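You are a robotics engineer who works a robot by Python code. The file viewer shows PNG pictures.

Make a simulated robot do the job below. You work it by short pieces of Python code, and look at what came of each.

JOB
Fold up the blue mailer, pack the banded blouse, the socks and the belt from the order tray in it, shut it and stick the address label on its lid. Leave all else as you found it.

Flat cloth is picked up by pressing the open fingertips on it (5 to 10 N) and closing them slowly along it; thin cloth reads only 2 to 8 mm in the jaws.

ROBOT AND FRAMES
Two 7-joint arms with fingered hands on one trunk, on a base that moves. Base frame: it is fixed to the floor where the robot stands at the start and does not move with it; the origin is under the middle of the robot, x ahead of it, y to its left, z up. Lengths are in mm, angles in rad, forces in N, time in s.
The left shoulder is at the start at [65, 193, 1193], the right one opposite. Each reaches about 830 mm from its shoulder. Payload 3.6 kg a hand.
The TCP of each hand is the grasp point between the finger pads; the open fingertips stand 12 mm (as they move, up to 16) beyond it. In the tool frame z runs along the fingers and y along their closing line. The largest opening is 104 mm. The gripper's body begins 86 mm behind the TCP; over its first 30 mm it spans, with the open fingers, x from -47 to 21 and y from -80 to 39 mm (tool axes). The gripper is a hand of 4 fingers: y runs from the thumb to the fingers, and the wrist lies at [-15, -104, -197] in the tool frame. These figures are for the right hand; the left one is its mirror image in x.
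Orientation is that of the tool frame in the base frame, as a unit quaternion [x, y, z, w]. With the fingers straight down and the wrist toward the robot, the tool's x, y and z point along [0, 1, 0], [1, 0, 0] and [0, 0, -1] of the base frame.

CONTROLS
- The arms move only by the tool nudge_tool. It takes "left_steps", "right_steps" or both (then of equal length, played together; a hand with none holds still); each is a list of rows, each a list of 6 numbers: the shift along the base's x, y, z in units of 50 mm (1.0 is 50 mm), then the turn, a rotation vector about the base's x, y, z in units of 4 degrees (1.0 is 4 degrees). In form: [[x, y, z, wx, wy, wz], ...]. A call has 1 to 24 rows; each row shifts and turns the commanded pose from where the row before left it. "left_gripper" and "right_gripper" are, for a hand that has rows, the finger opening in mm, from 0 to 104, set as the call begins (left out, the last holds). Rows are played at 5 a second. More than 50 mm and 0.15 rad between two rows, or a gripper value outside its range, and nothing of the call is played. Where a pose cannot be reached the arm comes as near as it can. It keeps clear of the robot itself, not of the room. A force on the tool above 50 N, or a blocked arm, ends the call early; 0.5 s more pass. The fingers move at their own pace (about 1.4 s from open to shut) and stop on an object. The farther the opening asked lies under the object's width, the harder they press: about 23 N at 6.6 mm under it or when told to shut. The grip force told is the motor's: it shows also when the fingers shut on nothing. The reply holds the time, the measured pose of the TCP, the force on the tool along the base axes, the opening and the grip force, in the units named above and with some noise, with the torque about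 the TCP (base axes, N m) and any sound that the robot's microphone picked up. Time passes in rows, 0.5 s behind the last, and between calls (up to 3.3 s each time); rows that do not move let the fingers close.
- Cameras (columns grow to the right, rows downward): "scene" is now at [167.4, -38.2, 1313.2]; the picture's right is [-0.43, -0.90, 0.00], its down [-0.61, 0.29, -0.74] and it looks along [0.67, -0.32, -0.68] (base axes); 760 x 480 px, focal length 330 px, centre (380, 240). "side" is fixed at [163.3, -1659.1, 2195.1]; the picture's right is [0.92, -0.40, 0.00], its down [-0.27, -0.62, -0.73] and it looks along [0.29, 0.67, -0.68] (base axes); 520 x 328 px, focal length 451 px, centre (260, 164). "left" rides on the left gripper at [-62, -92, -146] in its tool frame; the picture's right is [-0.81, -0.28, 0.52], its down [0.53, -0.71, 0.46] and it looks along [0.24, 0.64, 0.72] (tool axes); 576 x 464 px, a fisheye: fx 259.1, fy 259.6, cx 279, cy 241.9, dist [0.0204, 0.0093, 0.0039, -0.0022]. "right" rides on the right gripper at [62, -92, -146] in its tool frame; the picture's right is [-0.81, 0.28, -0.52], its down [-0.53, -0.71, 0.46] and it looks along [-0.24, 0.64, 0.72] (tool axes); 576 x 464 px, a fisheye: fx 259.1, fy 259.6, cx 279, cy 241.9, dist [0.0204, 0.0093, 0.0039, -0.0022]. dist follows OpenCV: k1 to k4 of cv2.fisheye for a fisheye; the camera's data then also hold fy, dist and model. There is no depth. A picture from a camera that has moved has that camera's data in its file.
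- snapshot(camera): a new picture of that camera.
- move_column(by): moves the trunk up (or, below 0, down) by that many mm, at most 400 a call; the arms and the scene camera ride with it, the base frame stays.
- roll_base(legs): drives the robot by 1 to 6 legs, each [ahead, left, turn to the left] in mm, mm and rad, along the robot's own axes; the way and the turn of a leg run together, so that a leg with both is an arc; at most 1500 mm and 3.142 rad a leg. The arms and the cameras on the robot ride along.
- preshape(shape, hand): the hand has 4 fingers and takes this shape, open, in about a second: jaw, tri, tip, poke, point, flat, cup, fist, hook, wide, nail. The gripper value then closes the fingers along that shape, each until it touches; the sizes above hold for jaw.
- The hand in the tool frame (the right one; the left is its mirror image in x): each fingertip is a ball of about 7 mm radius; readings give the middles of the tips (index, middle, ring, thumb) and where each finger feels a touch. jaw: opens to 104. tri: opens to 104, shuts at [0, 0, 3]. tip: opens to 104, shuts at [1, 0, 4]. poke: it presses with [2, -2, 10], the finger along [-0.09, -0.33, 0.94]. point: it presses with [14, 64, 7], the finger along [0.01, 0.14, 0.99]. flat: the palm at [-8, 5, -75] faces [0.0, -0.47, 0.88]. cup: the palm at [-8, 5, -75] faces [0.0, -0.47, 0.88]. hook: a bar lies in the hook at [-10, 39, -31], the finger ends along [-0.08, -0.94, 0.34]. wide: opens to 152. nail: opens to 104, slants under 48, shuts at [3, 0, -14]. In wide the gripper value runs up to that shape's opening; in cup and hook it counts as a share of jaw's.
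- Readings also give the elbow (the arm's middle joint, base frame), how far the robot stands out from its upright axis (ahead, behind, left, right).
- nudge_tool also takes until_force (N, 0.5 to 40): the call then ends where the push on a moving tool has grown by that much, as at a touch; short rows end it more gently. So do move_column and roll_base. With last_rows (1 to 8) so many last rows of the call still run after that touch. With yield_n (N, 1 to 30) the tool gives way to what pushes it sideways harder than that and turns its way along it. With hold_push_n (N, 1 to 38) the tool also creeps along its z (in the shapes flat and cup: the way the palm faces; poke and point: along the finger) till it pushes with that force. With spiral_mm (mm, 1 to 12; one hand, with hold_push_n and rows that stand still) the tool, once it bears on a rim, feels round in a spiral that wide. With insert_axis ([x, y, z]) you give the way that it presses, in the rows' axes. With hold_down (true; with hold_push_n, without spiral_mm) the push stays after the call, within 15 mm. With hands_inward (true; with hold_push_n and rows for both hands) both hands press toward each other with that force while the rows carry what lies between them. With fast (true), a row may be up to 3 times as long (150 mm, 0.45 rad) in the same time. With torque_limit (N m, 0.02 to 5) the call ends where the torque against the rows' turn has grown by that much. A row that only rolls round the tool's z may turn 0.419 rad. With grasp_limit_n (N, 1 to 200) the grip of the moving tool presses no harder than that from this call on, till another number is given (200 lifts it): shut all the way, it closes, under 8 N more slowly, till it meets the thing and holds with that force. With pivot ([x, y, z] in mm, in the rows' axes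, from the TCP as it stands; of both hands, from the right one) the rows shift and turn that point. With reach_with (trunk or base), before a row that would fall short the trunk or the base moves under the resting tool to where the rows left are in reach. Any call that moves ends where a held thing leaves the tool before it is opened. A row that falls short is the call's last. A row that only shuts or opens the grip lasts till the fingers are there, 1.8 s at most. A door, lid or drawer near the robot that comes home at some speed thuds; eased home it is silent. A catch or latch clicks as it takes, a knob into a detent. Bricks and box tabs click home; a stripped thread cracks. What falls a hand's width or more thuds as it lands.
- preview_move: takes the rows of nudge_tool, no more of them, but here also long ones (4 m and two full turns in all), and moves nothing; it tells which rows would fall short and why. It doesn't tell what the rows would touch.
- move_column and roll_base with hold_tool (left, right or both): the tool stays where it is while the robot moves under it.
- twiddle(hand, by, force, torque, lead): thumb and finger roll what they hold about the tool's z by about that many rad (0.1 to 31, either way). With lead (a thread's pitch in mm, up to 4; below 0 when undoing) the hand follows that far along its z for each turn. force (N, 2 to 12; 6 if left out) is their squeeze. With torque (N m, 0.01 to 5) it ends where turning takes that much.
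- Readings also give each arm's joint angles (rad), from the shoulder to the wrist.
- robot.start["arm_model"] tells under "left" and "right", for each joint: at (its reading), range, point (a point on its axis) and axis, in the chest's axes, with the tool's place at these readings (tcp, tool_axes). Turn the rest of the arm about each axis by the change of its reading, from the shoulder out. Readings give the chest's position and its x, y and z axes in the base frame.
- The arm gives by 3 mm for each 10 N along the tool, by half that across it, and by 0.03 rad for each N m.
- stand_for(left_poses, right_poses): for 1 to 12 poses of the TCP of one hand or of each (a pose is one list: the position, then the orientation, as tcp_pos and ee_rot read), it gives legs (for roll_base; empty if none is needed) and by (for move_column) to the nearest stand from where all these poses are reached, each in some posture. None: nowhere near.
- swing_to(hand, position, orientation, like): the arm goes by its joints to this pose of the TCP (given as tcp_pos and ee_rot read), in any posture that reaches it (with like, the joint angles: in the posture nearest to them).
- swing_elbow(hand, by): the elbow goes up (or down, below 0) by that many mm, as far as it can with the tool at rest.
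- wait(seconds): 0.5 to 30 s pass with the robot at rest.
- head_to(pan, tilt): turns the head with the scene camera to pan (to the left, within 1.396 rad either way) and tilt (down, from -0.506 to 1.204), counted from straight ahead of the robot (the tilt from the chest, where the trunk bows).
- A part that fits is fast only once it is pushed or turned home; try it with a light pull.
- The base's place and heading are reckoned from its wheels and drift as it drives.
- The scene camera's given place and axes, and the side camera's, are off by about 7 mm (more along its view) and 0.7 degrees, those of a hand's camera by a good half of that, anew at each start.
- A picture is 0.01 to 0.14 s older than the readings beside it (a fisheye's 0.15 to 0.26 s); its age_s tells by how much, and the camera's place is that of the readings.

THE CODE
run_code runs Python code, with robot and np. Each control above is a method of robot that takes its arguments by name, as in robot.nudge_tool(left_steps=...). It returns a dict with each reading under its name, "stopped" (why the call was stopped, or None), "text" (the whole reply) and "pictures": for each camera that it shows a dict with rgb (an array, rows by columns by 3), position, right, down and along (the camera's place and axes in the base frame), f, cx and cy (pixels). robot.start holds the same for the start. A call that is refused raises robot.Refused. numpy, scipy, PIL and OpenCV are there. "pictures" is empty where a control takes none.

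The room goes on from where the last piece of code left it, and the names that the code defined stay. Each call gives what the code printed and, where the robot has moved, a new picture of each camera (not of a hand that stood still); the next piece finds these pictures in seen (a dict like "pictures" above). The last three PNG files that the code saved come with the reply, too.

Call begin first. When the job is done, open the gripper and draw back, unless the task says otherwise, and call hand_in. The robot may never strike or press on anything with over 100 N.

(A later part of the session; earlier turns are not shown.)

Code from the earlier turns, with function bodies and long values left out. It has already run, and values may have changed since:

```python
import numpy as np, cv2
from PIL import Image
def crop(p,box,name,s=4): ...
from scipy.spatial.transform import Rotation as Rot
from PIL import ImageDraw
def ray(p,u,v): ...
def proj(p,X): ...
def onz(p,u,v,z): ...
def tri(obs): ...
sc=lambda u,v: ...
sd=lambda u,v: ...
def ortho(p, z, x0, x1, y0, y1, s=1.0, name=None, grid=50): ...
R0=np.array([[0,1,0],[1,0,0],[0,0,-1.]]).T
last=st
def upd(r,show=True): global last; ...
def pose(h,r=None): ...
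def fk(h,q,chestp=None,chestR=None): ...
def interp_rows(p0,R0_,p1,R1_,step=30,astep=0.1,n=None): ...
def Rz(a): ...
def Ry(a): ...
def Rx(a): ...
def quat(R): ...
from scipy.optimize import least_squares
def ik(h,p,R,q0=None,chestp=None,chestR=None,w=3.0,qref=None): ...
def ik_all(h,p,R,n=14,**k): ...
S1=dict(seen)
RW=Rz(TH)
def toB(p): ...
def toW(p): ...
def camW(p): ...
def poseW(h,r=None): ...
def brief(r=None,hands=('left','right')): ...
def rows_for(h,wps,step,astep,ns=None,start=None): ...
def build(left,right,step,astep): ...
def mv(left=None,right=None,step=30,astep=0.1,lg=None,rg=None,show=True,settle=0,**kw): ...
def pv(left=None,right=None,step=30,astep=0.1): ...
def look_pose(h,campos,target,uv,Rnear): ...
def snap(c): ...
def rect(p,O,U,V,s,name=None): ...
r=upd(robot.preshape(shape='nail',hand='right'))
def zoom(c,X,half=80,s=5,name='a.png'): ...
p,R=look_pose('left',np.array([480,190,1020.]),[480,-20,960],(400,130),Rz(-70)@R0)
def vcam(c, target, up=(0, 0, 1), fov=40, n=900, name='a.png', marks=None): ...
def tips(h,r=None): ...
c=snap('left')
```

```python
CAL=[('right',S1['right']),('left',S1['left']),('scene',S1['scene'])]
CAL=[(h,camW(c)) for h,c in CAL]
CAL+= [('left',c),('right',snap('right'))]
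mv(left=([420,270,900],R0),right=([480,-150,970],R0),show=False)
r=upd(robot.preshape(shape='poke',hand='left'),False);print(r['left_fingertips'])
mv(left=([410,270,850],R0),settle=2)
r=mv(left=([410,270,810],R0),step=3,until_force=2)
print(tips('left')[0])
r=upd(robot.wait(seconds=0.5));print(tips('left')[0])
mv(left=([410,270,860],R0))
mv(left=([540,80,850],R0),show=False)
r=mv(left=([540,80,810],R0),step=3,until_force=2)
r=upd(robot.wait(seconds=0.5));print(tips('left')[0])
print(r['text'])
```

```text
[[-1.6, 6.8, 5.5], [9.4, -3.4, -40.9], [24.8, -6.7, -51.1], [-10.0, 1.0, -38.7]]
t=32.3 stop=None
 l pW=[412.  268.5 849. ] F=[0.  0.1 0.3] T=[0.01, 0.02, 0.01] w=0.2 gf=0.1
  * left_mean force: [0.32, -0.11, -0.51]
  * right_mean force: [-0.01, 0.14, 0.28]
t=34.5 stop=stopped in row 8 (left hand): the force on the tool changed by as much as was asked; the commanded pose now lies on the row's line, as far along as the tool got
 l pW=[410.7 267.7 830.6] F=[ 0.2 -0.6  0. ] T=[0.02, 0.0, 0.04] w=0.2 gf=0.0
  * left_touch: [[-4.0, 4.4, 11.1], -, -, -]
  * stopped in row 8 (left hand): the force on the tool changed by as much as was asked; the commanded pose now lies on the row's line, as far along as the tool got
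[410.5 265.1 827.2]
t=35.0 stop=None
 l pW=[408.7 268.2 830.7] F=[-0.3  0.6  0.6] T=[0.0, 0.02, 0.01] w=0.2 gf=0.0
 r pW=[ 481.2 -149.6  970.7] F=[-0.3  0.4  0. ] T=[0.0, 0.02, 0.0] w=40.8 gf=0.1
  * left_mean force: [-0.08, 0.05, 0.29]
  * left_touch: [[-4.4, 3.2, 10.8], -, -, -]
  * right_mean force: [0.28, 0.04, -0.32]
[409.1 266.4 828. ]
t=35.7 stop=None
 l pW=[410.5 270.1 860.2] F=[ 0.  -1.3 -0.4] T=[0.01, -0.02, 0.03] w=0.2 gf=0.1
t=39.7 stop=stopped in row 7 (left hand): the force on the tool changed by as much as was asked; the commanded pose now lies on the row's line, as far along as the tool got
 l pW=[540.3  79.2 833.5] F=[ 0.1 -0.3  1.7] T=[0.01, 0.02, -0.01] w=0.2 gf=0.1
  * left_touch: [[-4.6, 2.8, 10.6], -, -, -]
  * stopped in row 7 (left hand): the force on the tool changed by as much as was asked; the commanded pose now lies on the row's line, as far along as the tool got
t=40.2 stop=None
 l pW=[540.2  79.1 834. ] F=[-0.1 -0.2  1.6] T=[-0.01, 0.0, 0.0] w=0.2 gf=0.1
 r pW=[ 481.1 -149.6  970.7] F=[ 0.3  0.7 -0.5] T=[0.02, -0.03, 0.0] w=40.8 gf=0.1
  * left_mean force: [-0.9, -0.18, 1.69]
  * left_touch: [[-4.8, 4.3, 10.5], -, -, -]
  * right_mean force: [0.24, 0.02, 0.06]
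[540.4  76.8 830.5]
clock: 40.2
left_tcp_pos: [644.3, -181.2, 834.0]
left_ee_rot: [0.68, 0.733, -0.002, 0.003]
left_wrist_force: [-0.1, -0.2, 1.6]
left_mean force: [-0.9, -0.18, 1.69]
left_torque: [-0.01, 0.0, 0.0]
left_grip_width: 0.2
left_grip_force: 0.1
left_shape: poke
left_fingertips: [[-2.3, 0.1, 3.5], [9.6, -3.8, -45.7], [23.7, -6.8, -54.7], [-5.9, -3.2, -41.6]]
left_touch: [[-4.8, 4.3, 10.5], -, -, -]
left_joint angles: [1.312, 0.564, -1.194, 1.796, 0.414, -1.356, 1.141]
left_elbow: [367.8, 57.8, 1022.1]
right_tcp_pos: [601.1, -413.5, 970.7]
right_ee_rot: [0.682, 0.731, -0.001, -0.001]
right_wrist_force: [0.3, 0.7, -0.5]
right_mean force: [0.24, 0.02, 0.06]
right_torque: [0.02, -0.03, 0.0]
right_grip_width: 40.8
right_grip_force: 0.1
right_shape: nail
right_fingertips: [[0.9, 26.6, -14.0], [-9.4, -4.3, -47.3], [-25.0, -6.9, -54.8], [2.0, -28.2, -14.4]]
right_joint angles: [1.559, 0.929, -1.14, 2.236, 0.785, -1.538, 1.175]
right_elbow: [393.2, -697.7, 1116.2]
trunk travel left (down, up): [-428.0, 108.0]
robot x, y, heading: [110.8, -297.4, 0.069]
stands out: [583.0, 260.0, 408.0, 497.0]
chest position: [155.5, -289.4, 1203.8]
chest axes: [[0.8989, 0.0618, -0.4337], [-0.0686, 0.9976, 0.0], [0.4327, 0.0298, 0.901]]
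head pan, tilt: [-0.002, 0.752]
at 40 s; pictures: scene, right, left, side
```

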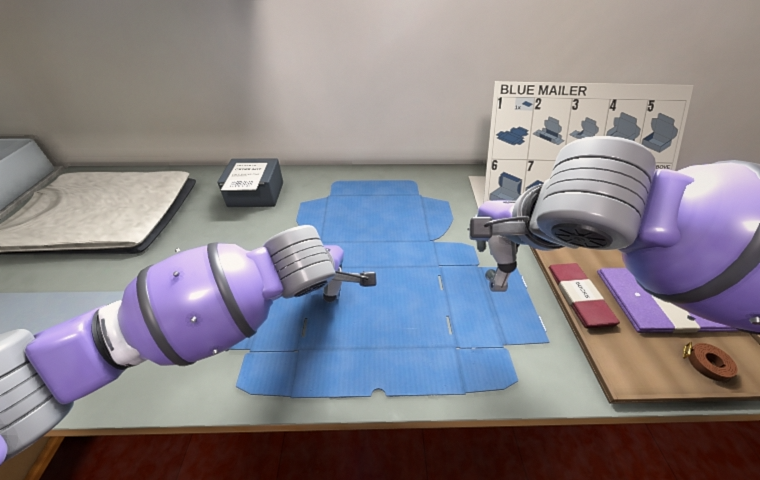

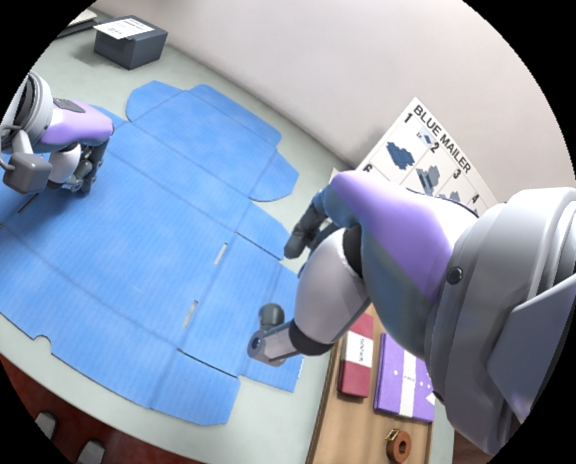

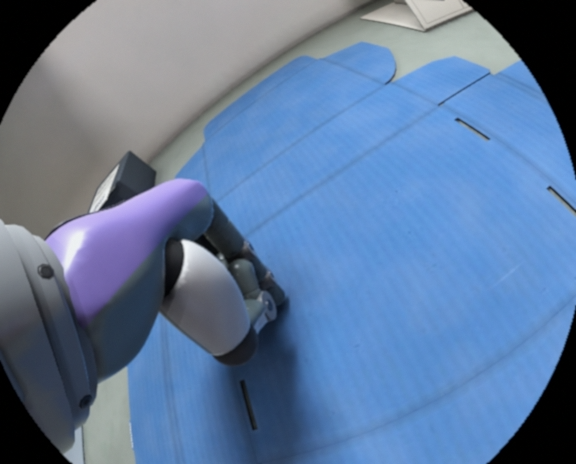

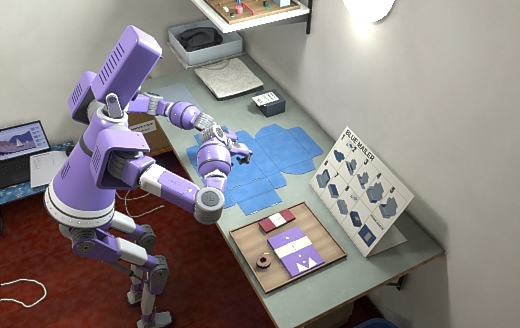

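```python
CAL+= [('left',snap('left')),('right',snap('right'))]
mv(left=([540,80,900],R0),show=False)
for (x,y,z,yaw) in [(560,200,920,-50),(640,200,960,-80),(470,230,940,-15),(560,150,900,15)]:
    mv(left=([x,y,z],Rz(yaw)@R0),right=([x,-y,z],Rz(-yaw)@R0),settle=3,show=False)
    upd(robot.wait(seconds=0.5),False)
    CAL+=[('left',snap('left')),('right',snap('right'))]
mv(left=([450,330,1000],R0),right=([450,-330,1000],R0),settle=3)
CAL+=[('left',snap('left')),('right',snap('right')),('scene',snap('scene'))]
ortho(CAL[-1][1],823,330,980,-320,330,2,'a.png',grid=0)
```

```text
t=55.2 stop=None
 l pW=[ 451.1  329.2 1000.3] F=[0.9 0.  0.3] T=[-0.01, -0.02, 0.02] w=0.2 gf=0.0
 r pW=[ 451.5 -327.2  998.7] F=[-0.8  0.6 -0.6] T=[-0.01, 0.04, -0.01] w=40.9 gf=0.1
  * left_mean force: [-0.13, 0.27, 0.05]
  * right_mean force: [-0.18, -0.36, -0.02]
at 55 s; pictures: scene, right, left, side, a.png
```

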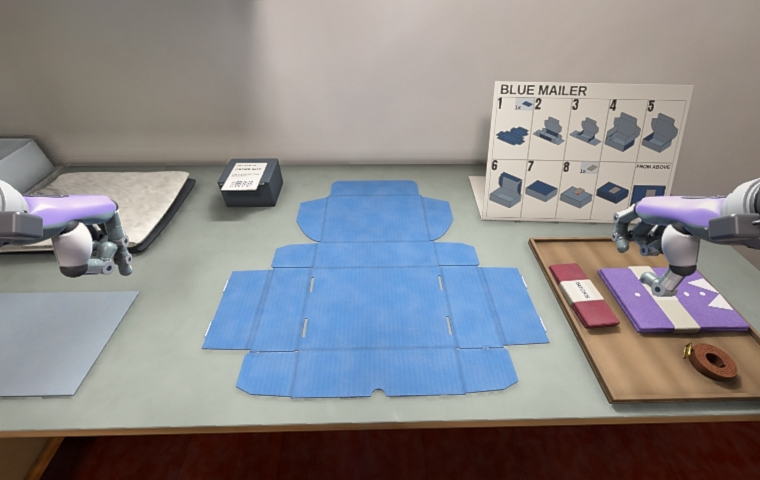

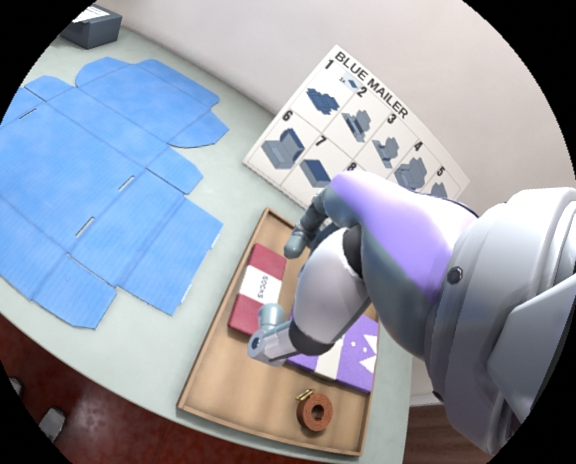

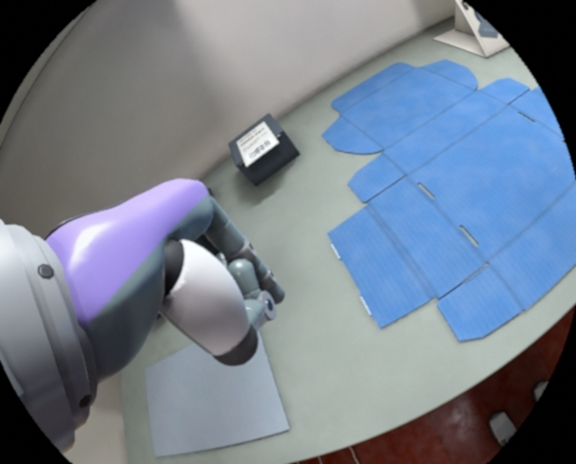

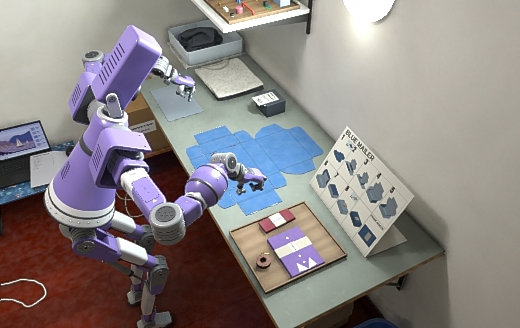

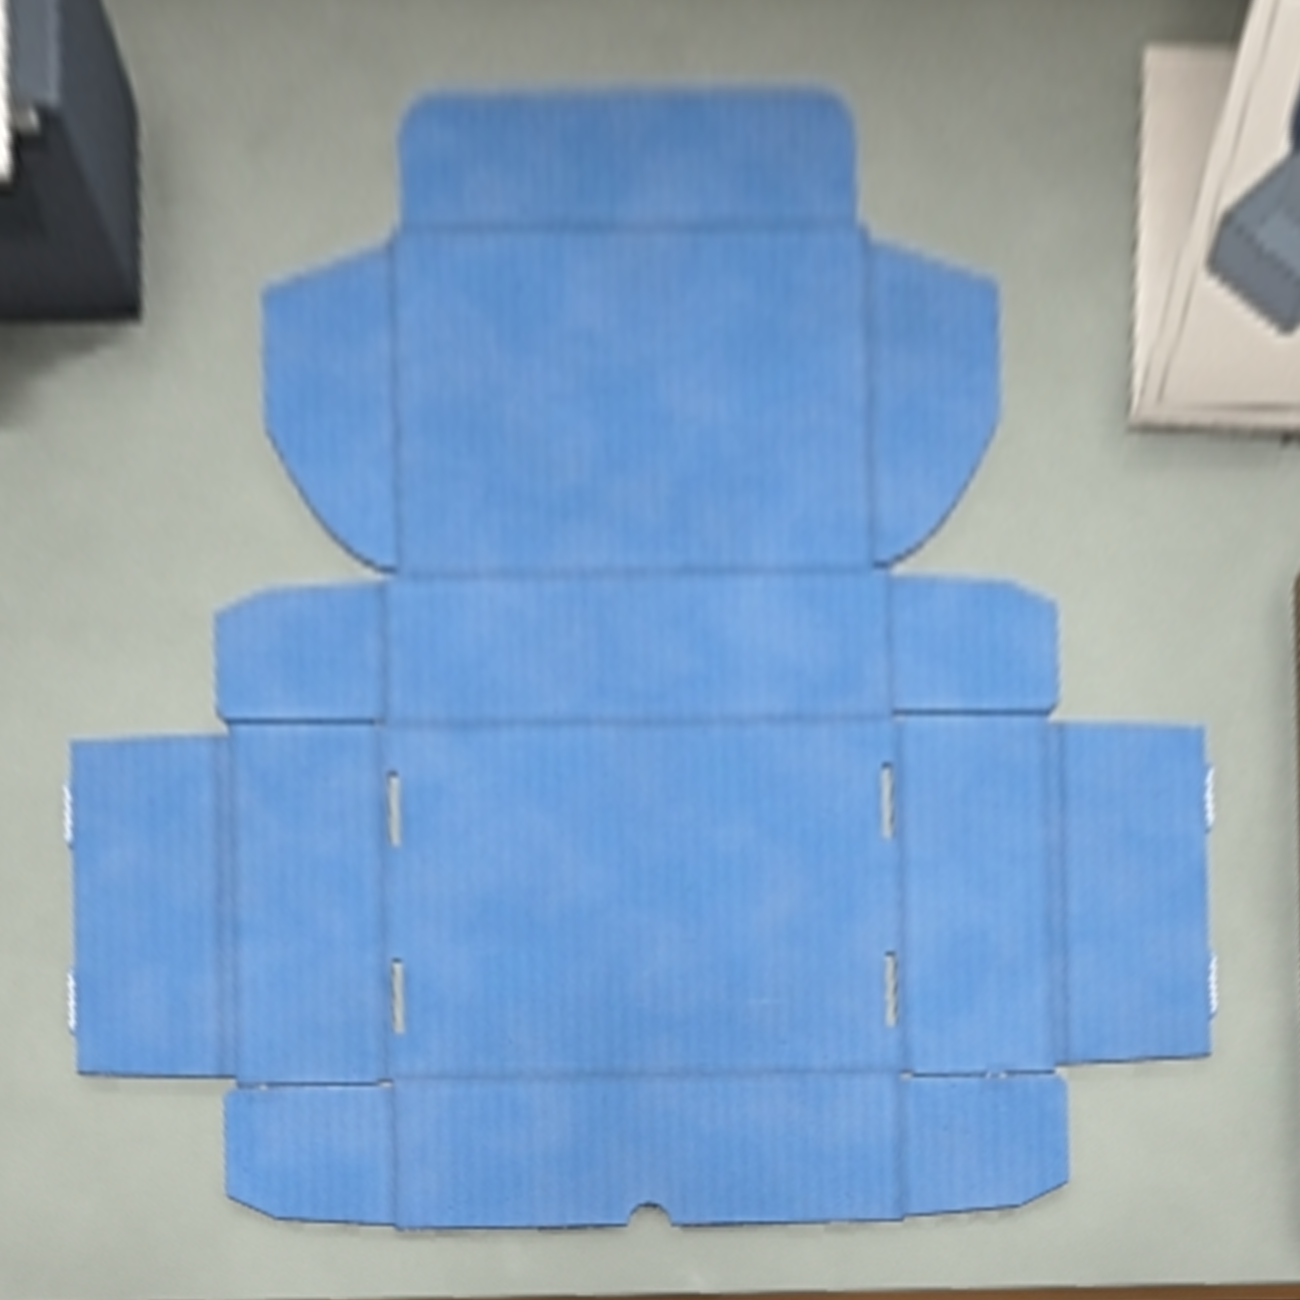

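```python
ZB=822.5
def orth_arr(c,z=ZB):
    return np.array(ortho(c,z,330,980,-320,330,2,None,grid=0)).astype(np.float32)
def blue(a): 
    return np.clip((a[...,2]-a[...,0])/(a.sum(2)+30)*4,0,0.55)
def fixc(c,x):
    Rc=np.c_[c['right'],c['down'],c['along']]
    R2=Rc@Rot.from_rotvec(np.array(x[3:])/1000).as_matrix();q=dict(c)
    q['position']=c['position']+Rc@x[:3];q['right'],q['down'],q['along']=R2.T;return q
feat=[(393,808),(398,996),(887,800),(891,988),(72,742),(78,1074),(1203,726),(1210,1054),(650,1212),(228,1195),(1068,1182),(263,292),(998,281),(385,578),(885,572),(220,725),(1058,715),(230,1083),(1060,1070),(410,95),(848,92),(216,612),(1057,602)]
px2w=lambda u,v:np.array([980-v/2,330-u/2,ZB])
OFF={'left':np.zeros(6),'right':np.zeros(6),'scene':np.zeros(6)}
for it,sr in enumerate((40,12)):
    refc=fixc(CAL[-1][1],OFF['scene']) if it==0 else fixc(CAL[-1][1],OFF['scene'])
    ref=blue(orth_arr(refc))
    if it>0:
        feat=[(int(round((330-X[1])*2)),int(round((980-X[0])*2))) for X in FX]
    obs=[]
    for i,(h,c) in enumerate(CAL):
        cf=fixc(c,OFF[h]);a=blue(orth_arr(cf));A=cv2.copyMakeBorder(a,100,100,100,100,cv2.BORDER_CONSTANT);Rf=cv2.copyMakeBorder(ref,100,100,100,100,cv2.BORDER_REPLICATE)
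        for j,(u,v) in enumerate(feat):
            k=44 if j<4 else 30
            T=Rf[v+100-k:v+100+k+1,u+100-k:u+100+k+1];S=A[v+100-k-sr:v+100+k+sr+1,u+100-k-sr:u+100+k+sr+1]
            m=cv2.matchTemplate(S,T,cv2.TM_CCOEFF_NORMED);_,mx,_,l=cv2.minMaxLoc(m)
            if mx>(0.75 if j<4 else 0.92) and 0<l[0]<2*sr and 0<l[1]<2*sr:
                uv=proj(cf,px2w(u+l[0]-sr,v+l[1]-sr))[0]
                if 15<uv[0]<c['rgb'].shape[1]-15 and 15<uv[1]<c['rgb'].shape[0]-15: obs.append((i,j,uv))
    def res(x):
        off={'left':x[:6],'right':x[6:12],'scene':x[12:18]};F=np.c_[x[18:].reshape(-1,2),np.full(len(feat),ZB)]
        cs=[proj(fixc(c,off[h]),F) for h,c in CAL]
        return np.r_[np.concatenate([cs[i][j]-uv for i,j,uv in obs]),x[:18]/np.tile([6,6,6,12,12,12],3)]
    x0=np.r_[OFF['left'],OFF['right'],OFF['scene'],np.array([px2w(*f)[:2] for f in feat]).ravel()]
    s=least_squares(res,x0,loss='soft_l1',f_scale=0.7)
    OFF={'left':s.x[:6],'right':s.x[6:12],'scene':s.x[12:18]};FX=s.x[18:].reshape(-1,2)
    e=np.linalg.norm(s.fun[:-18].reshape(-1,2),axis=1)
    print(len(obs),np.median(e),np.percentile(e,90),OFF)
print([ (CAL[i][0],sum(o[0]==i for o in obs),round(float(np.median([x for x,o in zip(e,obs) if o[0]==i] or [0])),1)) for i in range(len(CAL))])
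print(FX)
def snap(c):
    r=robot.snapshot(camera=c);q=camW(r['pictures'][c]);return fixc(q,OFF[c]) if c in OFF else q
def sn(c):
    q=camW(seen[c]);return fixc(q,OFF[c]) if c in OFF else q
FLAT=fixc(CAL[-1][1],OFF['scene'])
ortho(FLAT,ZB,330,980,-320,330,2,'a.png',grid=50)
```

```text
259 0.4848477205066005 1.1400853740387438 {'left': array([ 4.3, -3.2,  6.7, -3.4,  6.9,  8.1]), 'right': array([ 4. ,  1.1,  0.3, -2.5,  0.9,  1. ]), 'scene': array([ 0. ,  1.4, -8.1,  0.1, 11.1,  3.1])}
278 0.4906875646862663 1.014781990176836 {'left': array([ 4.5, -3.3,  6.6, -3.9,  6.5,  8.4]), 'right': array([ 3.9,  1.1,  0.4, -2.3,  0.7,  1.1]), 'scene': array([ 0.1,  1.4, -8.1,  0.1, 11. ,  3.2])}
[('right', 20, 0.4), ('left', 20, 0.4), ('scene', 23, 0.1), ('left', 12, 0.8), ('right', 12, 0.7), ('left', 9, 0.5), ('right', 13, 0.5), ('left', 16, 0.6), ('right', 16, 0.5), ('left', 16, 0.9), ('right', 16, 0.7), ('left', 15, 1.0), ('right', 16, 0.6), ('left', 9, 0.7), ('right', 11, 0.4), ('left', 16, 1.5), ('right', 15, 0.2), ('scene', 23, 0.1)]
[[ 574.5  127.4]
 [ 479.2  126.5]
 [ 575.8 -121.3]
 [ 481.9 -122.3]
 [ 606.3  287.6]
 [ 440.9  287.5]
 [ 613.1 -281.6]
 [ 447.2 -284.1]
 [ 369.9    0.5]
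 [ 379.6  213. ]
 [ 382.4 -210.9]
 [ 834.1  190.7]
 [ 839.3 -180.6]
 [ 690.5  131.8]
 [ 692.2 -121.2]
 [ 615.9  214.7]
 [ 619.1 -208.4]
 [ 436.1  210.9]
 [ 439.7 -207.9]
 [ 932.9  116.3]
 [ 934.7 -105.5]
 [ 671.2  216. ]
 [ 675.  -208.3]]
at 55 s; pictures: a.png
```

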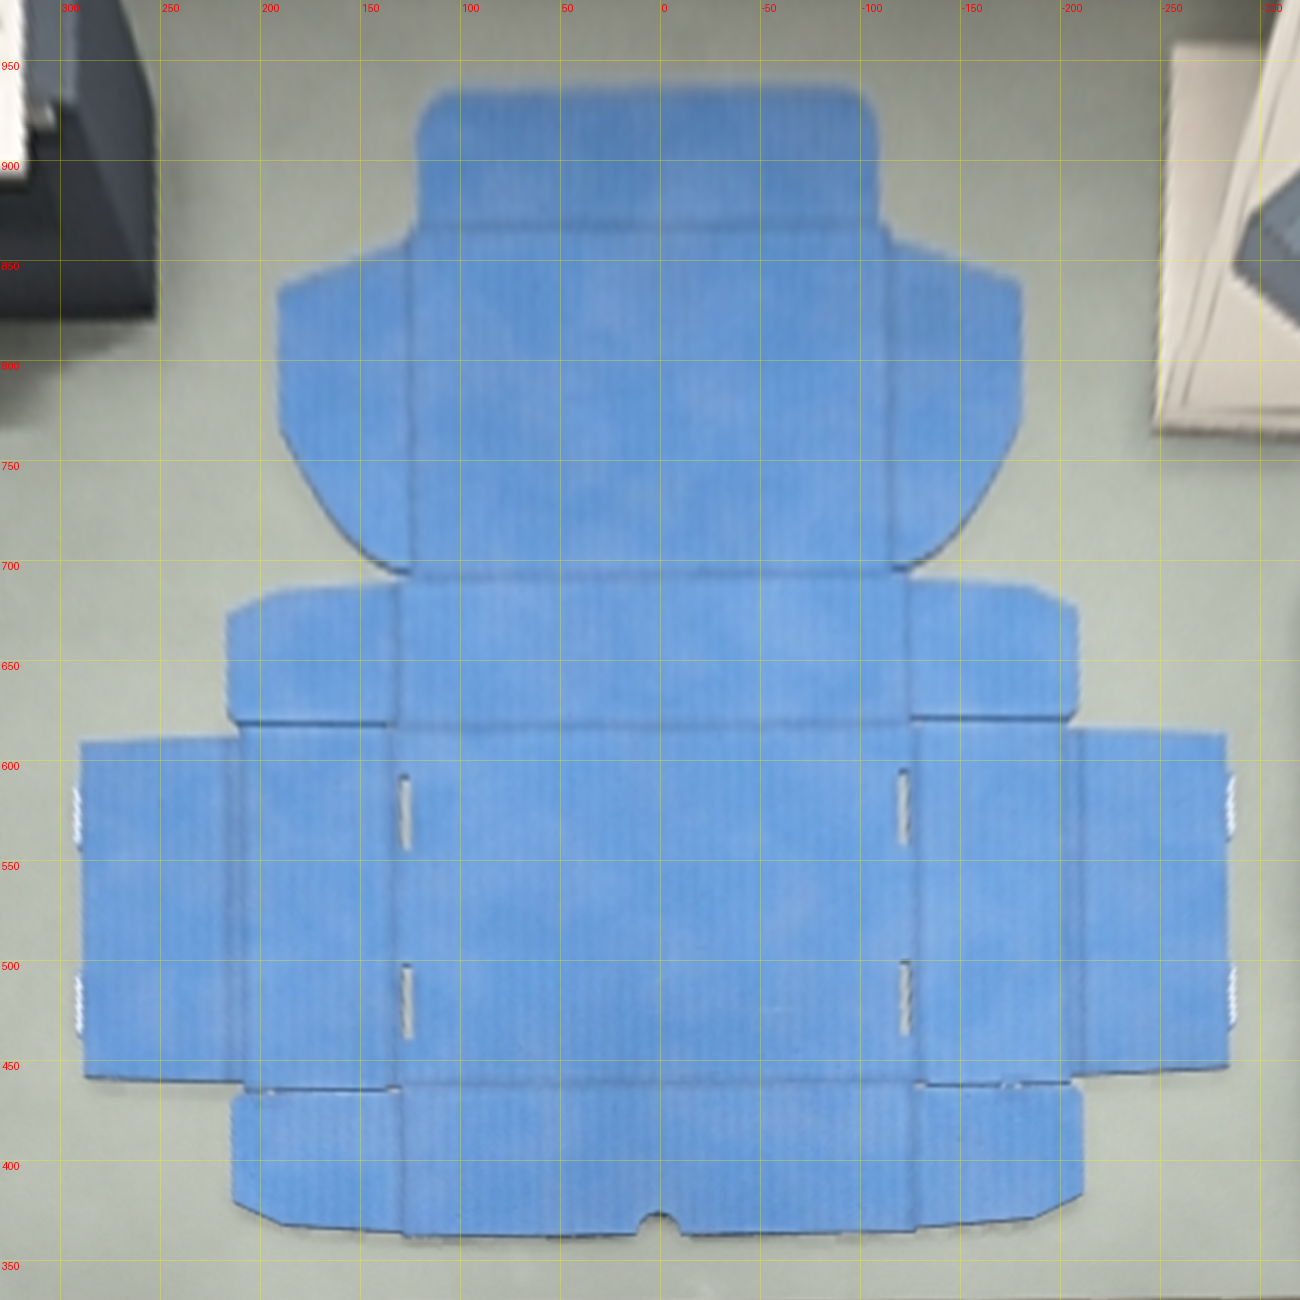

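```python
ZT=820.3
def tipsT(h): return np.array(last[h+'_fingertips'])
def at(h,idx,X,R):
    # TCP pose putting fingertip idx (or tool point) at X
    t=tipsT(h)[idx] if np.isscalar(idx) else np.array(idx,float)
    return (np.array(X,float)-R@t,R)
def touch(h):
    t=last.get(h+'_touch');return t
RL=Rz(-45)@R0
mv(left=([570,75,880],RL),right=([400,-60,900],R0),rg=46,settle=4)
print(tipsT('right'))
mv(left=([570,75,842],RL),show=False)
mv(left=([570,75,825],RL),step=3,until_force=2,show=False)
r=upd(robot.nudge_tool(left_steps=[[0]*6]*4,hold_push_n=7,hold_down=True))
RN=Ry(-5)@R0
mv(right=at('right',3,[346,-55,845],RN),settle=2)
mv(right=at('right',3,[346,-55,820],RN),step=2,until_force=2)
print(tips('right'))
c=snap('right');vcam(c,tips('right')[3],fov=40,marks=tips('right'))
```

```text
t=58.2 stop=None
 l pW=[570.6  76.9 879.8] F=[ 0.3  0.6 -0.1] T=[-0.02, 0.0, 0.02] w=0.2 gf=0.1
 r pW=[399.  -64.2 899.4] F=[ 0.7 -0.4 -0.8] T=[-0.02, -0.02, 0.0] w=45.8 gf=0.1
  * left_mean force: [-0.14, -0.52, -0.12]
  * right_mean force: [0.18, 0.18, -0.1]
[[  1.   29.7 -14.4]
 [ -9.4  -4.3 -47.3]
 [-25.   -6.9 -54.8]
 [  1.6 -31.1 -14.6]]
t=61.6 stop=None
 l pW=[570.2  73.7 834.4] F=[ 1.3 -2.1  7.3] T=[-0.09, 0.02, 0.0] w=0.2 gf=0.0
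 r pW=[398.5 -64.4 899.4] F=[-0.5 -0.1 -0.5] T=[0.0, -0.02, 0.04] w=45.8 gf=0.0
  * left_mean force: [-0.22, -1.03, 5.49]
  * left_still pressing with: 7
  * left_touch: [[-5.0, 3.0, 10.8], -, -, -]
  * right_mean force: [-0.03, -0.01, -0.14]
t=63.1 stop=None
 r pW=[377.7 -56.6 830.9] F=[-0.5  0.3 -0.7] T=[0.05, 0.01, -0.03] w=45.8 gf=0.1
  * left_mean force: [0.27, -1.24, 6.88]
  * left_still pressing with: 7
  * left_touch: [[-4.9, 2.1, 11.7], -, -, -]
  * right_mean force: [0.56, 0.5, -0.26]
t=65.7 stop=stopped in row 11 (right hand): the force on the tool changed by as much as was asked; the commanded pose now lies on the row's line, as far along as the tool got
 r pW=[377.6 -55.9 815.9] F=[-0.3  0.5 -0.3] T=[0.01, 0.01, 0.01] w=45.8 gf=0.0
  * left_still pressing with: 7
  * left_touch: [[-7.0, -7.6, 6.7], -, -, -]
  * stopped in row 11 (right hand): the force on the tool changed by as much as was asked; the commanded pose now lies on the row's line, as far along as the tool got
[[406.  -54.8 832.8]
 [369.3 -65.3 862.6]
 [366.1 -81.  869.9]
 [345.4 -54.3 827.8]]
at 66 s; pictures: scene, right, left, side, a.png
```

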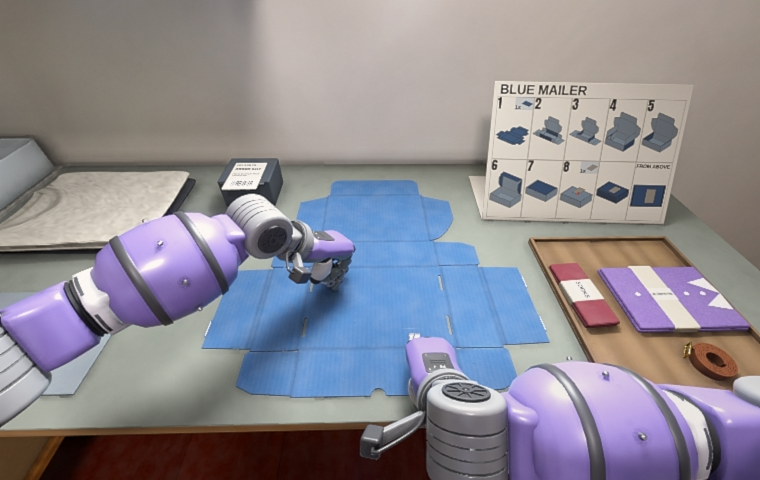

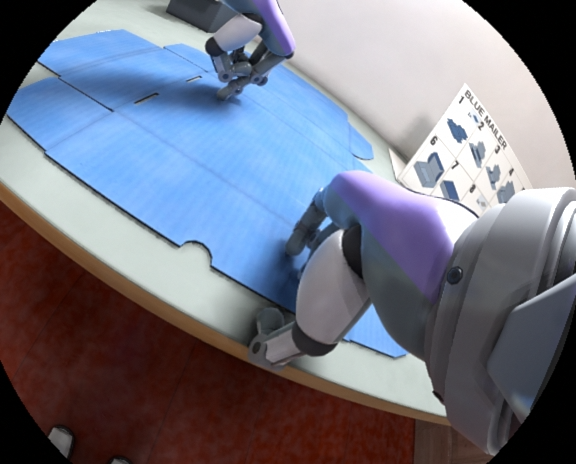

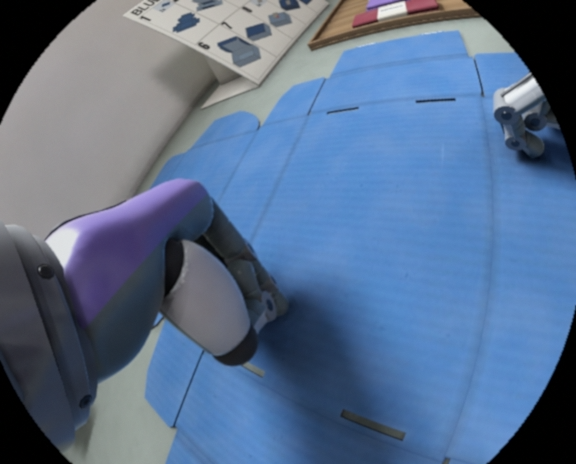

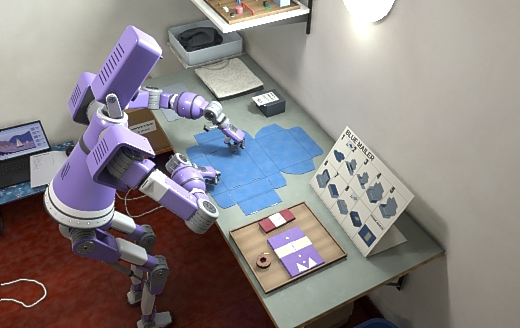

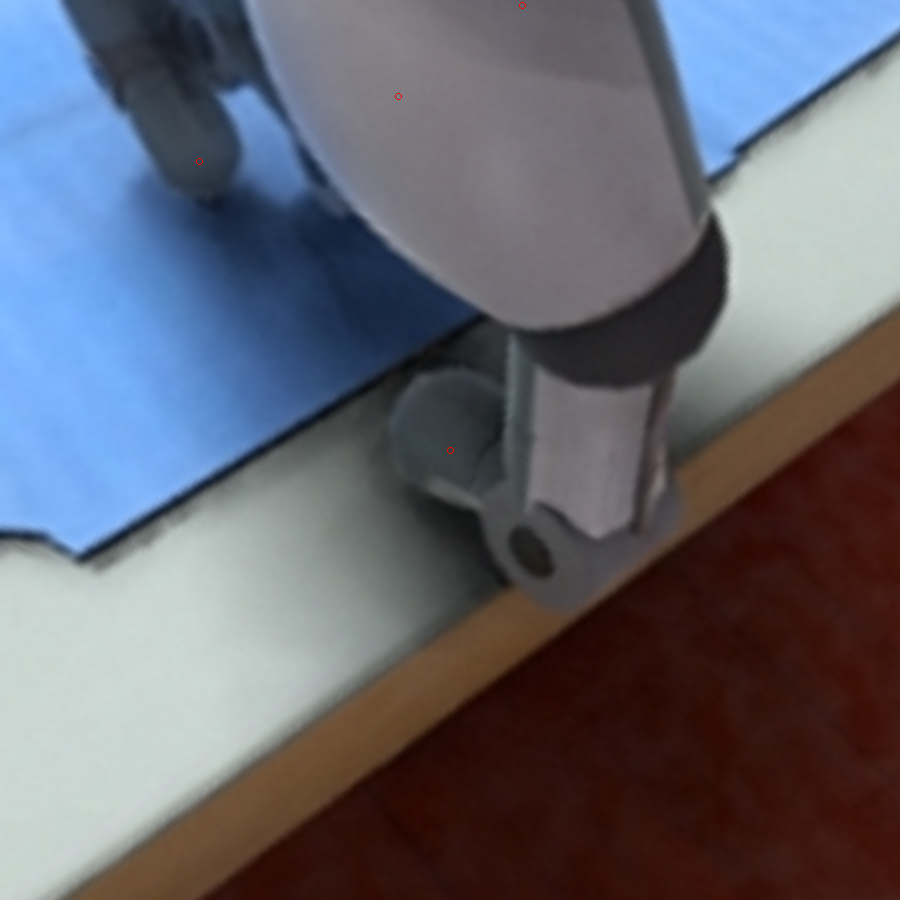

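```python
def drow(d,w=(0,0,0)):
    return [float(x) for x in np.r_[RW@np.array(d,float)/50,RW@np.array(w,float)/4]]
def rel(h,d,n=1,w=(0,0,0),show=True,settle=0,**kw):
    r=upd(robot.nudge_tool(**{h+'_steps':[drow(np.array(d)/n,np.array(w)/n)]*n+[[0.]*6]*settle},**kw),False)
    if show: brief(r,[h])
    return r
rel('right',[6,0,0],3,hold_push_n=2);print(tips('right')[[0,3]],last['right_fingertips'][3])
for i in range(3):
    rel('right',[3,0,0],2,hold_push_n=2);print(tips('right')[[0,3]],last['right_fingertips'][3])
c=snap('right');vcam(c,tips('right')[3],fov=40,marks=tips('right'))
```

```text
t=66.8 stop=None
 r pW=[384.6 -56.5 815.8] F=[-1.   0.6  2.2] T=[0.0, 0.07, -0.02] w=45.8 gf=0.0
  * left_still pressing with: 7
  * left_touch: [[-6.0, -0.3, 8.4], -, -, -]
  * right_touch: [-, -, -, [-1.6, -31.4, -5.9]]
[[413.  -55.4 832.6]
 [352.4 -55.3 828.6]] [1.2, -31.0, -15.4]
t=67.7 stop=None
 r pW=[386.  -56.1 816.1] F=[-0.1  0.1  2. ] T=[0.01, 0.07, -0.03] w=45.8 gf=0.1
  * left_still pressing with: 7
  * left_touch: [[-5.5, 4.3, 10.4], -, -, -]
  * right_touch: [-, -, -, [-2.2, -31.0, -7.3]]
[[414.4 -55.1 833. ]
 [353.9 -55.  828.8]] [1.2, -31.0, -15.4]
t=68.6 stop=None
 r pW=[389.5 -57.1 815.3] F=[-0.9  0.5  0.7] T=[0.01, 0.02, -0.01] w=44.8 gf=0.0
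  * left_still pressing with: 7
  * left_touch: [[-5.3, 6.1, 10.5], -, -, -]
  * right_touch: [-, -, -, [-0.5, -28.0, -7.6]]
[[417.9 -56.  832.2]
 [358.2 -55.6 827.4]] [1.5, -30.1, -14.7]
t=69.5 stop=None
 r pW=[391.8 -55.1 816.5] F=[-2.7 -0.3  3.4] T=[0.05, 0.05, 0.02] w=46.7 gf=0.0
  * left_still pressing with: 7
  * left_touch: [[-4.1, 6.3, 11.2], -, -, -]
  * right_touch: [-, -, -, [-0.4, -26.5, -6.8]]
[[420.2 -54.1 833.3]
 [358.9 -53.8 827.5]] [1.4, -31.9, -13.7]
at 70 s; pictures: scene, right, left, side, a.png
```

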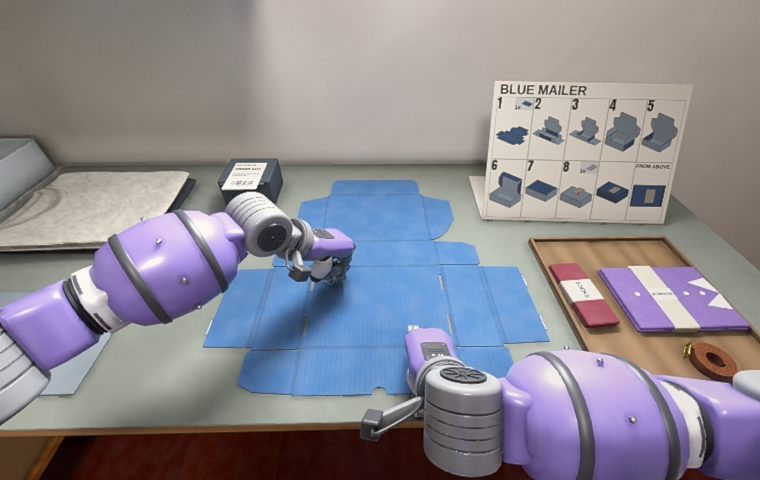

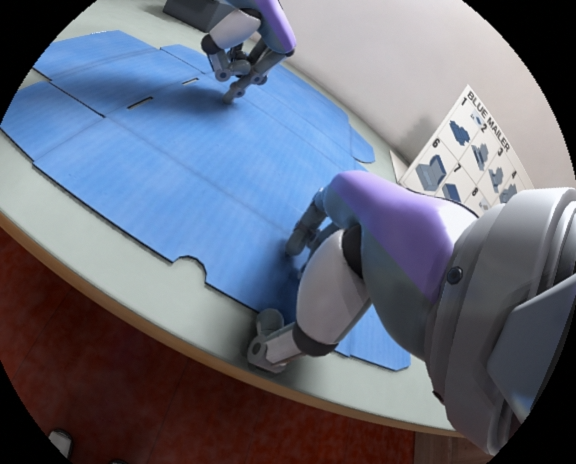

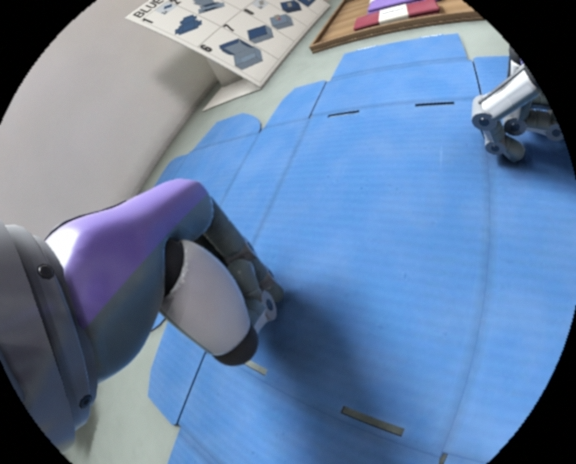

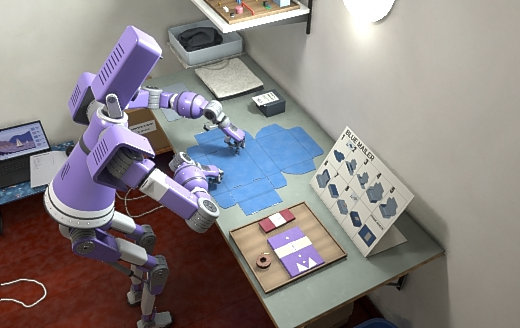

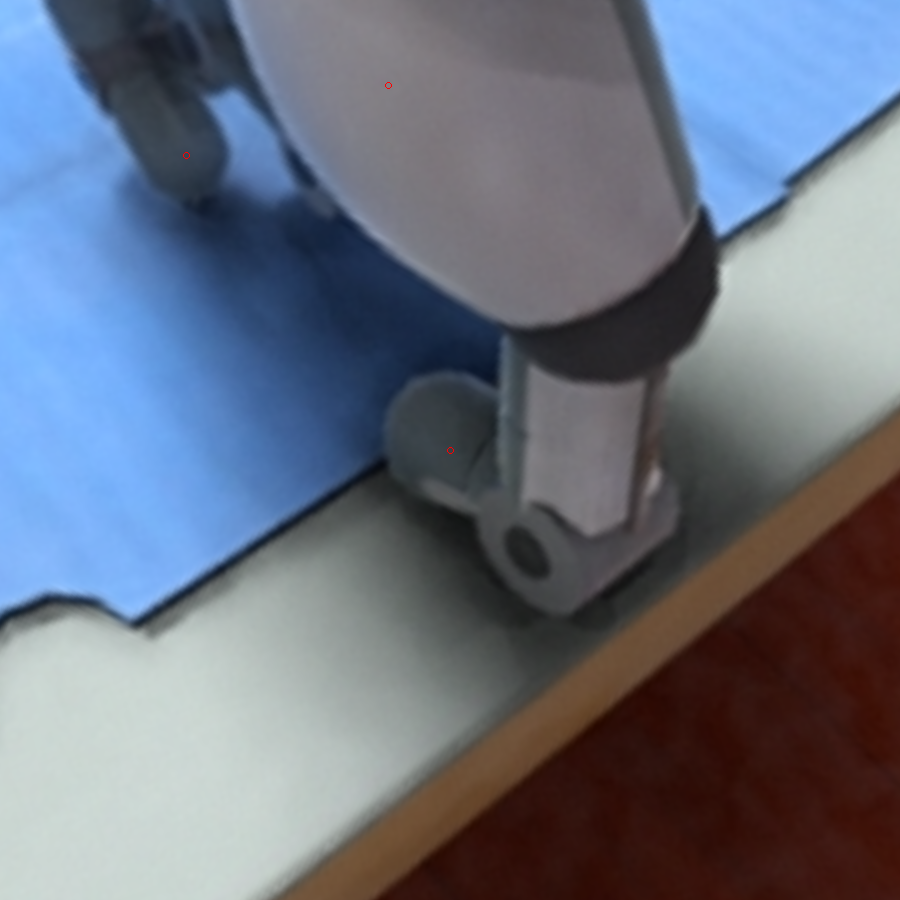

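```python
for i in range(3):
    rel('right',[1.2,0,3],2);print(tips('right')[[0,3]],last['right_fingertips'][3])
c=snap('right');vcam(c,tips('right')[3],fov=60,marks=tips('right'))
```

```text
t=70.2 stop=None
 r pW=[392.5 -56.6 818.3] F=[-2.8 -0.  -0.6] T=[-0.01, 0.0, -0.01] w=46.3 gf=0.0
  * left_still pressing with: 7
  * left_touch: [[-3.5, 9.2, 12.1], -, -, -]
  * right_touch: [-, -, -, [-2.1, -25.6, -6.4]]
[[420.9 -55.5 835.2]
 [360.5 -55.8 830.2]] [0.9, -30.9, -14.6]
t=71.1 stop=None
 r pW=[396.3 -56.  820.9] F=[ 0.1  0.5 -0.4] T=[0.03, -0.01, 0.02] w=44.7 gf=0.0
  * left_still pressing with: 7
  * left_touch: [[-3.7, 7.6, 11.8], -, -, -]
[[424.6 -54.9 837.8]
 [365.6 -55.3 832.8]] [0.7, -29.5, -14.5]
t=72.0 stop=None
 r pW=[397.7 -56.2 823.6] F=[0.7 0.5 0. ] T=[0.01, -0.01, 0.01] w=46.0 gf=0.0
  * left_still pressing with: 7
  * left_touch: [[-5.5, 1.7, 11.2], -, -, -]
[[426.  -55.1 840.5]
 [365.6 -55.7 835.7]] [0.5, -30.9, -14.8]
at 72 s; pictures: scene, right, side, a.png
```

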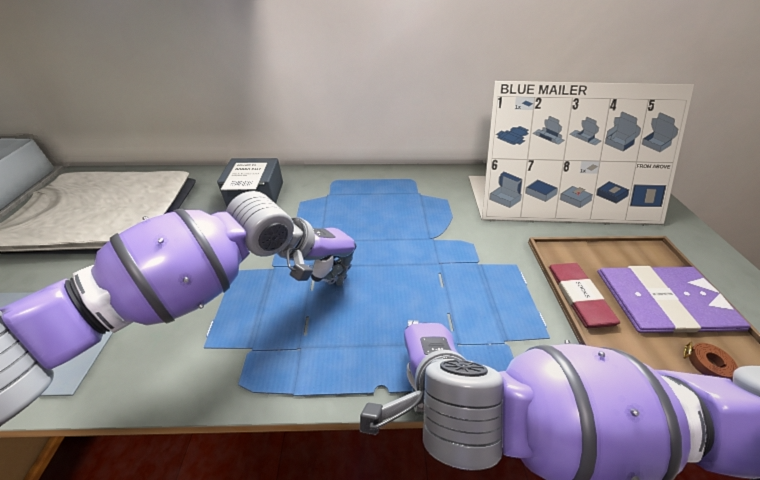

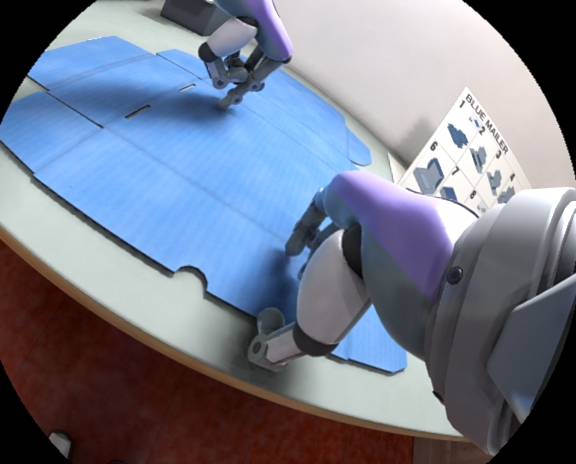

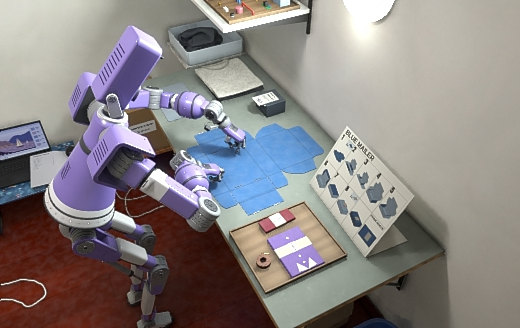

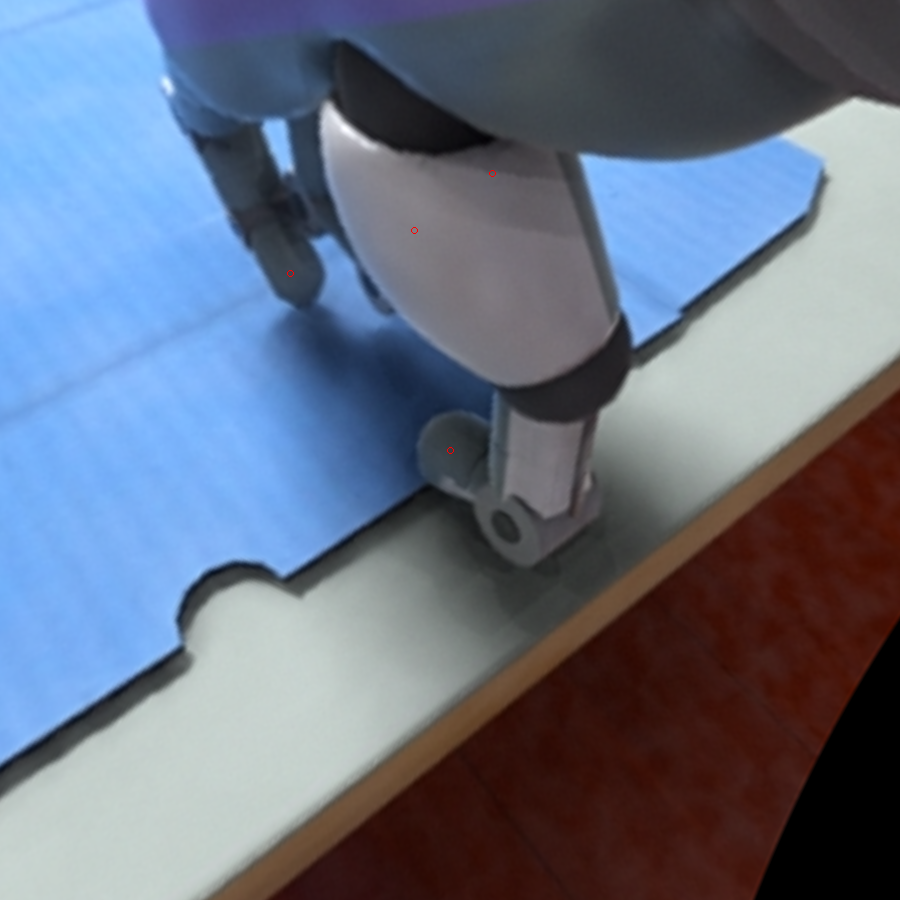

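```python
def mir(P_,su=1,sv=1): return [(su*u,sv*v) for u,v in P_]
PAN={}  # name: (parent, hinge point, hinge axis (positive = fold up), polygon)
PAN['floor']=(None,None,None,[(-89,-131),(89,-131),(89,131),(-89,131)])
PAN['front']=('floor',(-89,0),(0,1),[(-89,-128),(-165,-128),(-165,-11),(-157,-8),(-154,0),(-157,8),(-165,11),(-165,128),(-89,128)])
PAN['back']=('floor',(89,0),(0,-1),[(89,-128),(165,-128),(165,128),(89,128)])
ear=[(92,128),(163,128),(159,188),(147,212),(96,212),(92,208)]
dust=[(166,120),(168,133),(178,150),(200,168),(238,186),(308,186),(333,120)]
PAN['lid']=('back',(165,0),(0,-1),[(165,-120),(339,-120),(339,120),(165,120)])
PAN['tuck']=('lid',(339,0),(0,-1),[(339,-115),(394,-115),(404,-110),(408,-100),(408,100),(404,110),(394,115),(339,115)])
for n,s in(('L',1),('R',-1)):
    PAN['fe'+n]=('front',(0,s*128),(s,0),mir(ear,-1,s))
    PAN['be'+n]=('back',(0,s*128),(s,0),mir(ear,1,s))
    PAN['dust'+n]=('lid',(0,s*120),(s,0),mir(dust,1,s))
    PAN['side'+n]=('floor',(0,s*131),(s,0),mir([(-89,131),(89,131),(89,206),(-89,206)],1,s))
    PAN['top'+n]=('side'+n,(0,s*206),(s,0),mir([(-86,206),(86,206),(86,214),(-86,214)],1,s))
    PAN['in'+n]=('top'+n,(0,s*214),(s,0),mir([(-85,214),(85,214),(83,286),(-83,286)],1,s))
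BOX=dict(x=528,y=2.6,yaw=0.55,z=ZT+1.5,pitch=0,roll=0);BOX.update({k:0. for k in PAN if k!='floor'})
def ptf(n,B=None):
    B=B or BOX
    if n=='floor': return Rz(B['yaw'])@Ry(B['pitch'])@Rx(B['roll']),np.array([B['x'],B['y'],B['z']])
    par,hp,ax,_=PAN[n];R,t=ptf(par,B);hp=np.array([*hp,0.]);Ri=Rot.from_rotvec(np.array([*ax,0.])*np.radians(B[n])).as_matrix()
    return R@Ri,t+R@(hp-Ri@hp)
def pp(n,u,v,w=0,B=None):
    R,t=ptf(n,B);return R@np.array([u,v,w],float)+t
def segs(B=None,w=0,names=None):
    out=[]
    for n in names or PAN:
        R,t=ptf(n,B);Q=np.array([(u,v,w) for u,v in PAN[n][3]],float)@R.T+t
        out+=[(n,Q[i],Q[(i+1)%len(Q)]) for i in range(len(Q))]
        if n=='floor':
            for u in(-47,47):
                for v in(-124.5,124.5): out.append((n,R@np.array([u-18,v,w])+t,R@np.array([u+18,v,w])+t))
    return out
def overlay(c,name='a.png',s=2,box=None,B=None,names=None,marks=None,draw=True):
    im=Image.fromarray(c['rgb']);box=box or (0,0,im.width,im.height);im=im.crop(box);im=im.resize((int(im.width*s),int(im.height*s)),Image.BICUBIC);d=ImageDraw.Draw(im,'RGBA')
    o=0.5 if c.get('model')=='fisheye' else 0
    if draw:
      for n,a,b in segs(B,0,names):
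        X=a+np.linspace(0,1,12)[:,None]*(b-a)
        if ((X-c['position'])@c['along']).min()<5: continue
        d.line([tuple(x) for x in (proj(c,X)+o-box[:2])*s],fill=(255,255,0,170),width=1)
    if marks is not None:
        for x,y in (proj(c,marks)+o-box[:2])*s: d.ellipse([x-3,y-3,x+3,y+3],outline=(255,0,0))
    im.save(name)
def fit_floor(cams,sr=25,show=True):
    # find the four slots in rectified views and fit x,y,yaw
    pts=[]
    for c in cams:
        for u in(-47.4,47.4):
            for v in(-124.5,124.5):
                X=pp('floor',u,v);Rb=Rz(BOX['yaw'])
                im=np.array(rect(c,X+Rb@[sr+26,sr+7,0.7],Rb@[0,-2*sr-14,0],Rb@[-2*sr-52,0,0],2)).astype(np.float32)
                T=np.full((104,28),0.5,np.float32);T[16:88,9:19]=0;T=cv2.GaussianBlur(T,(0,0),1.5)
                m=cv2.matchTemplate(blue(im),T,cv2.TM_CCOEFF_NORMED);_,mx,_,l=cv2.minMaxLoc(m)
                if mx>0.7: pts.append((u,v,X+Rb@[sr-l[1]/2,sr-l[0]/2,0],mx))
    if len(pts)<2: print('slots found',len(pts));return
    def f(x): return np.concatenate([(Rz(x[2])@[u,v,0])[:2]+x[:2]-X[:2] for u,v,X,m in pts])
    s=least_squares(f,[BOX['x'],BOX['y'],BOX['yaw']],loss='soft_l1')
    BOX['x'],BOX['y'],BOX['yaw']=s.x
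    if show: print('floor',np.round(s.x,1),'n',len(pts),'res',np.round(np.abs(s.fun).max(),1))
cs,cl,cr=snap('scene'),snap('left'),snap('right')
fit_floor([cs,cl,cr])
overlay(cr,'a.png',3,(0,30,420,400));overlay(cs,'b.png',3,(190,160,570,420))
```

```text
floor [532.1   0.5   1.3] n 5 res 2.9
at 72 s; pictures: a.png, b.png
```

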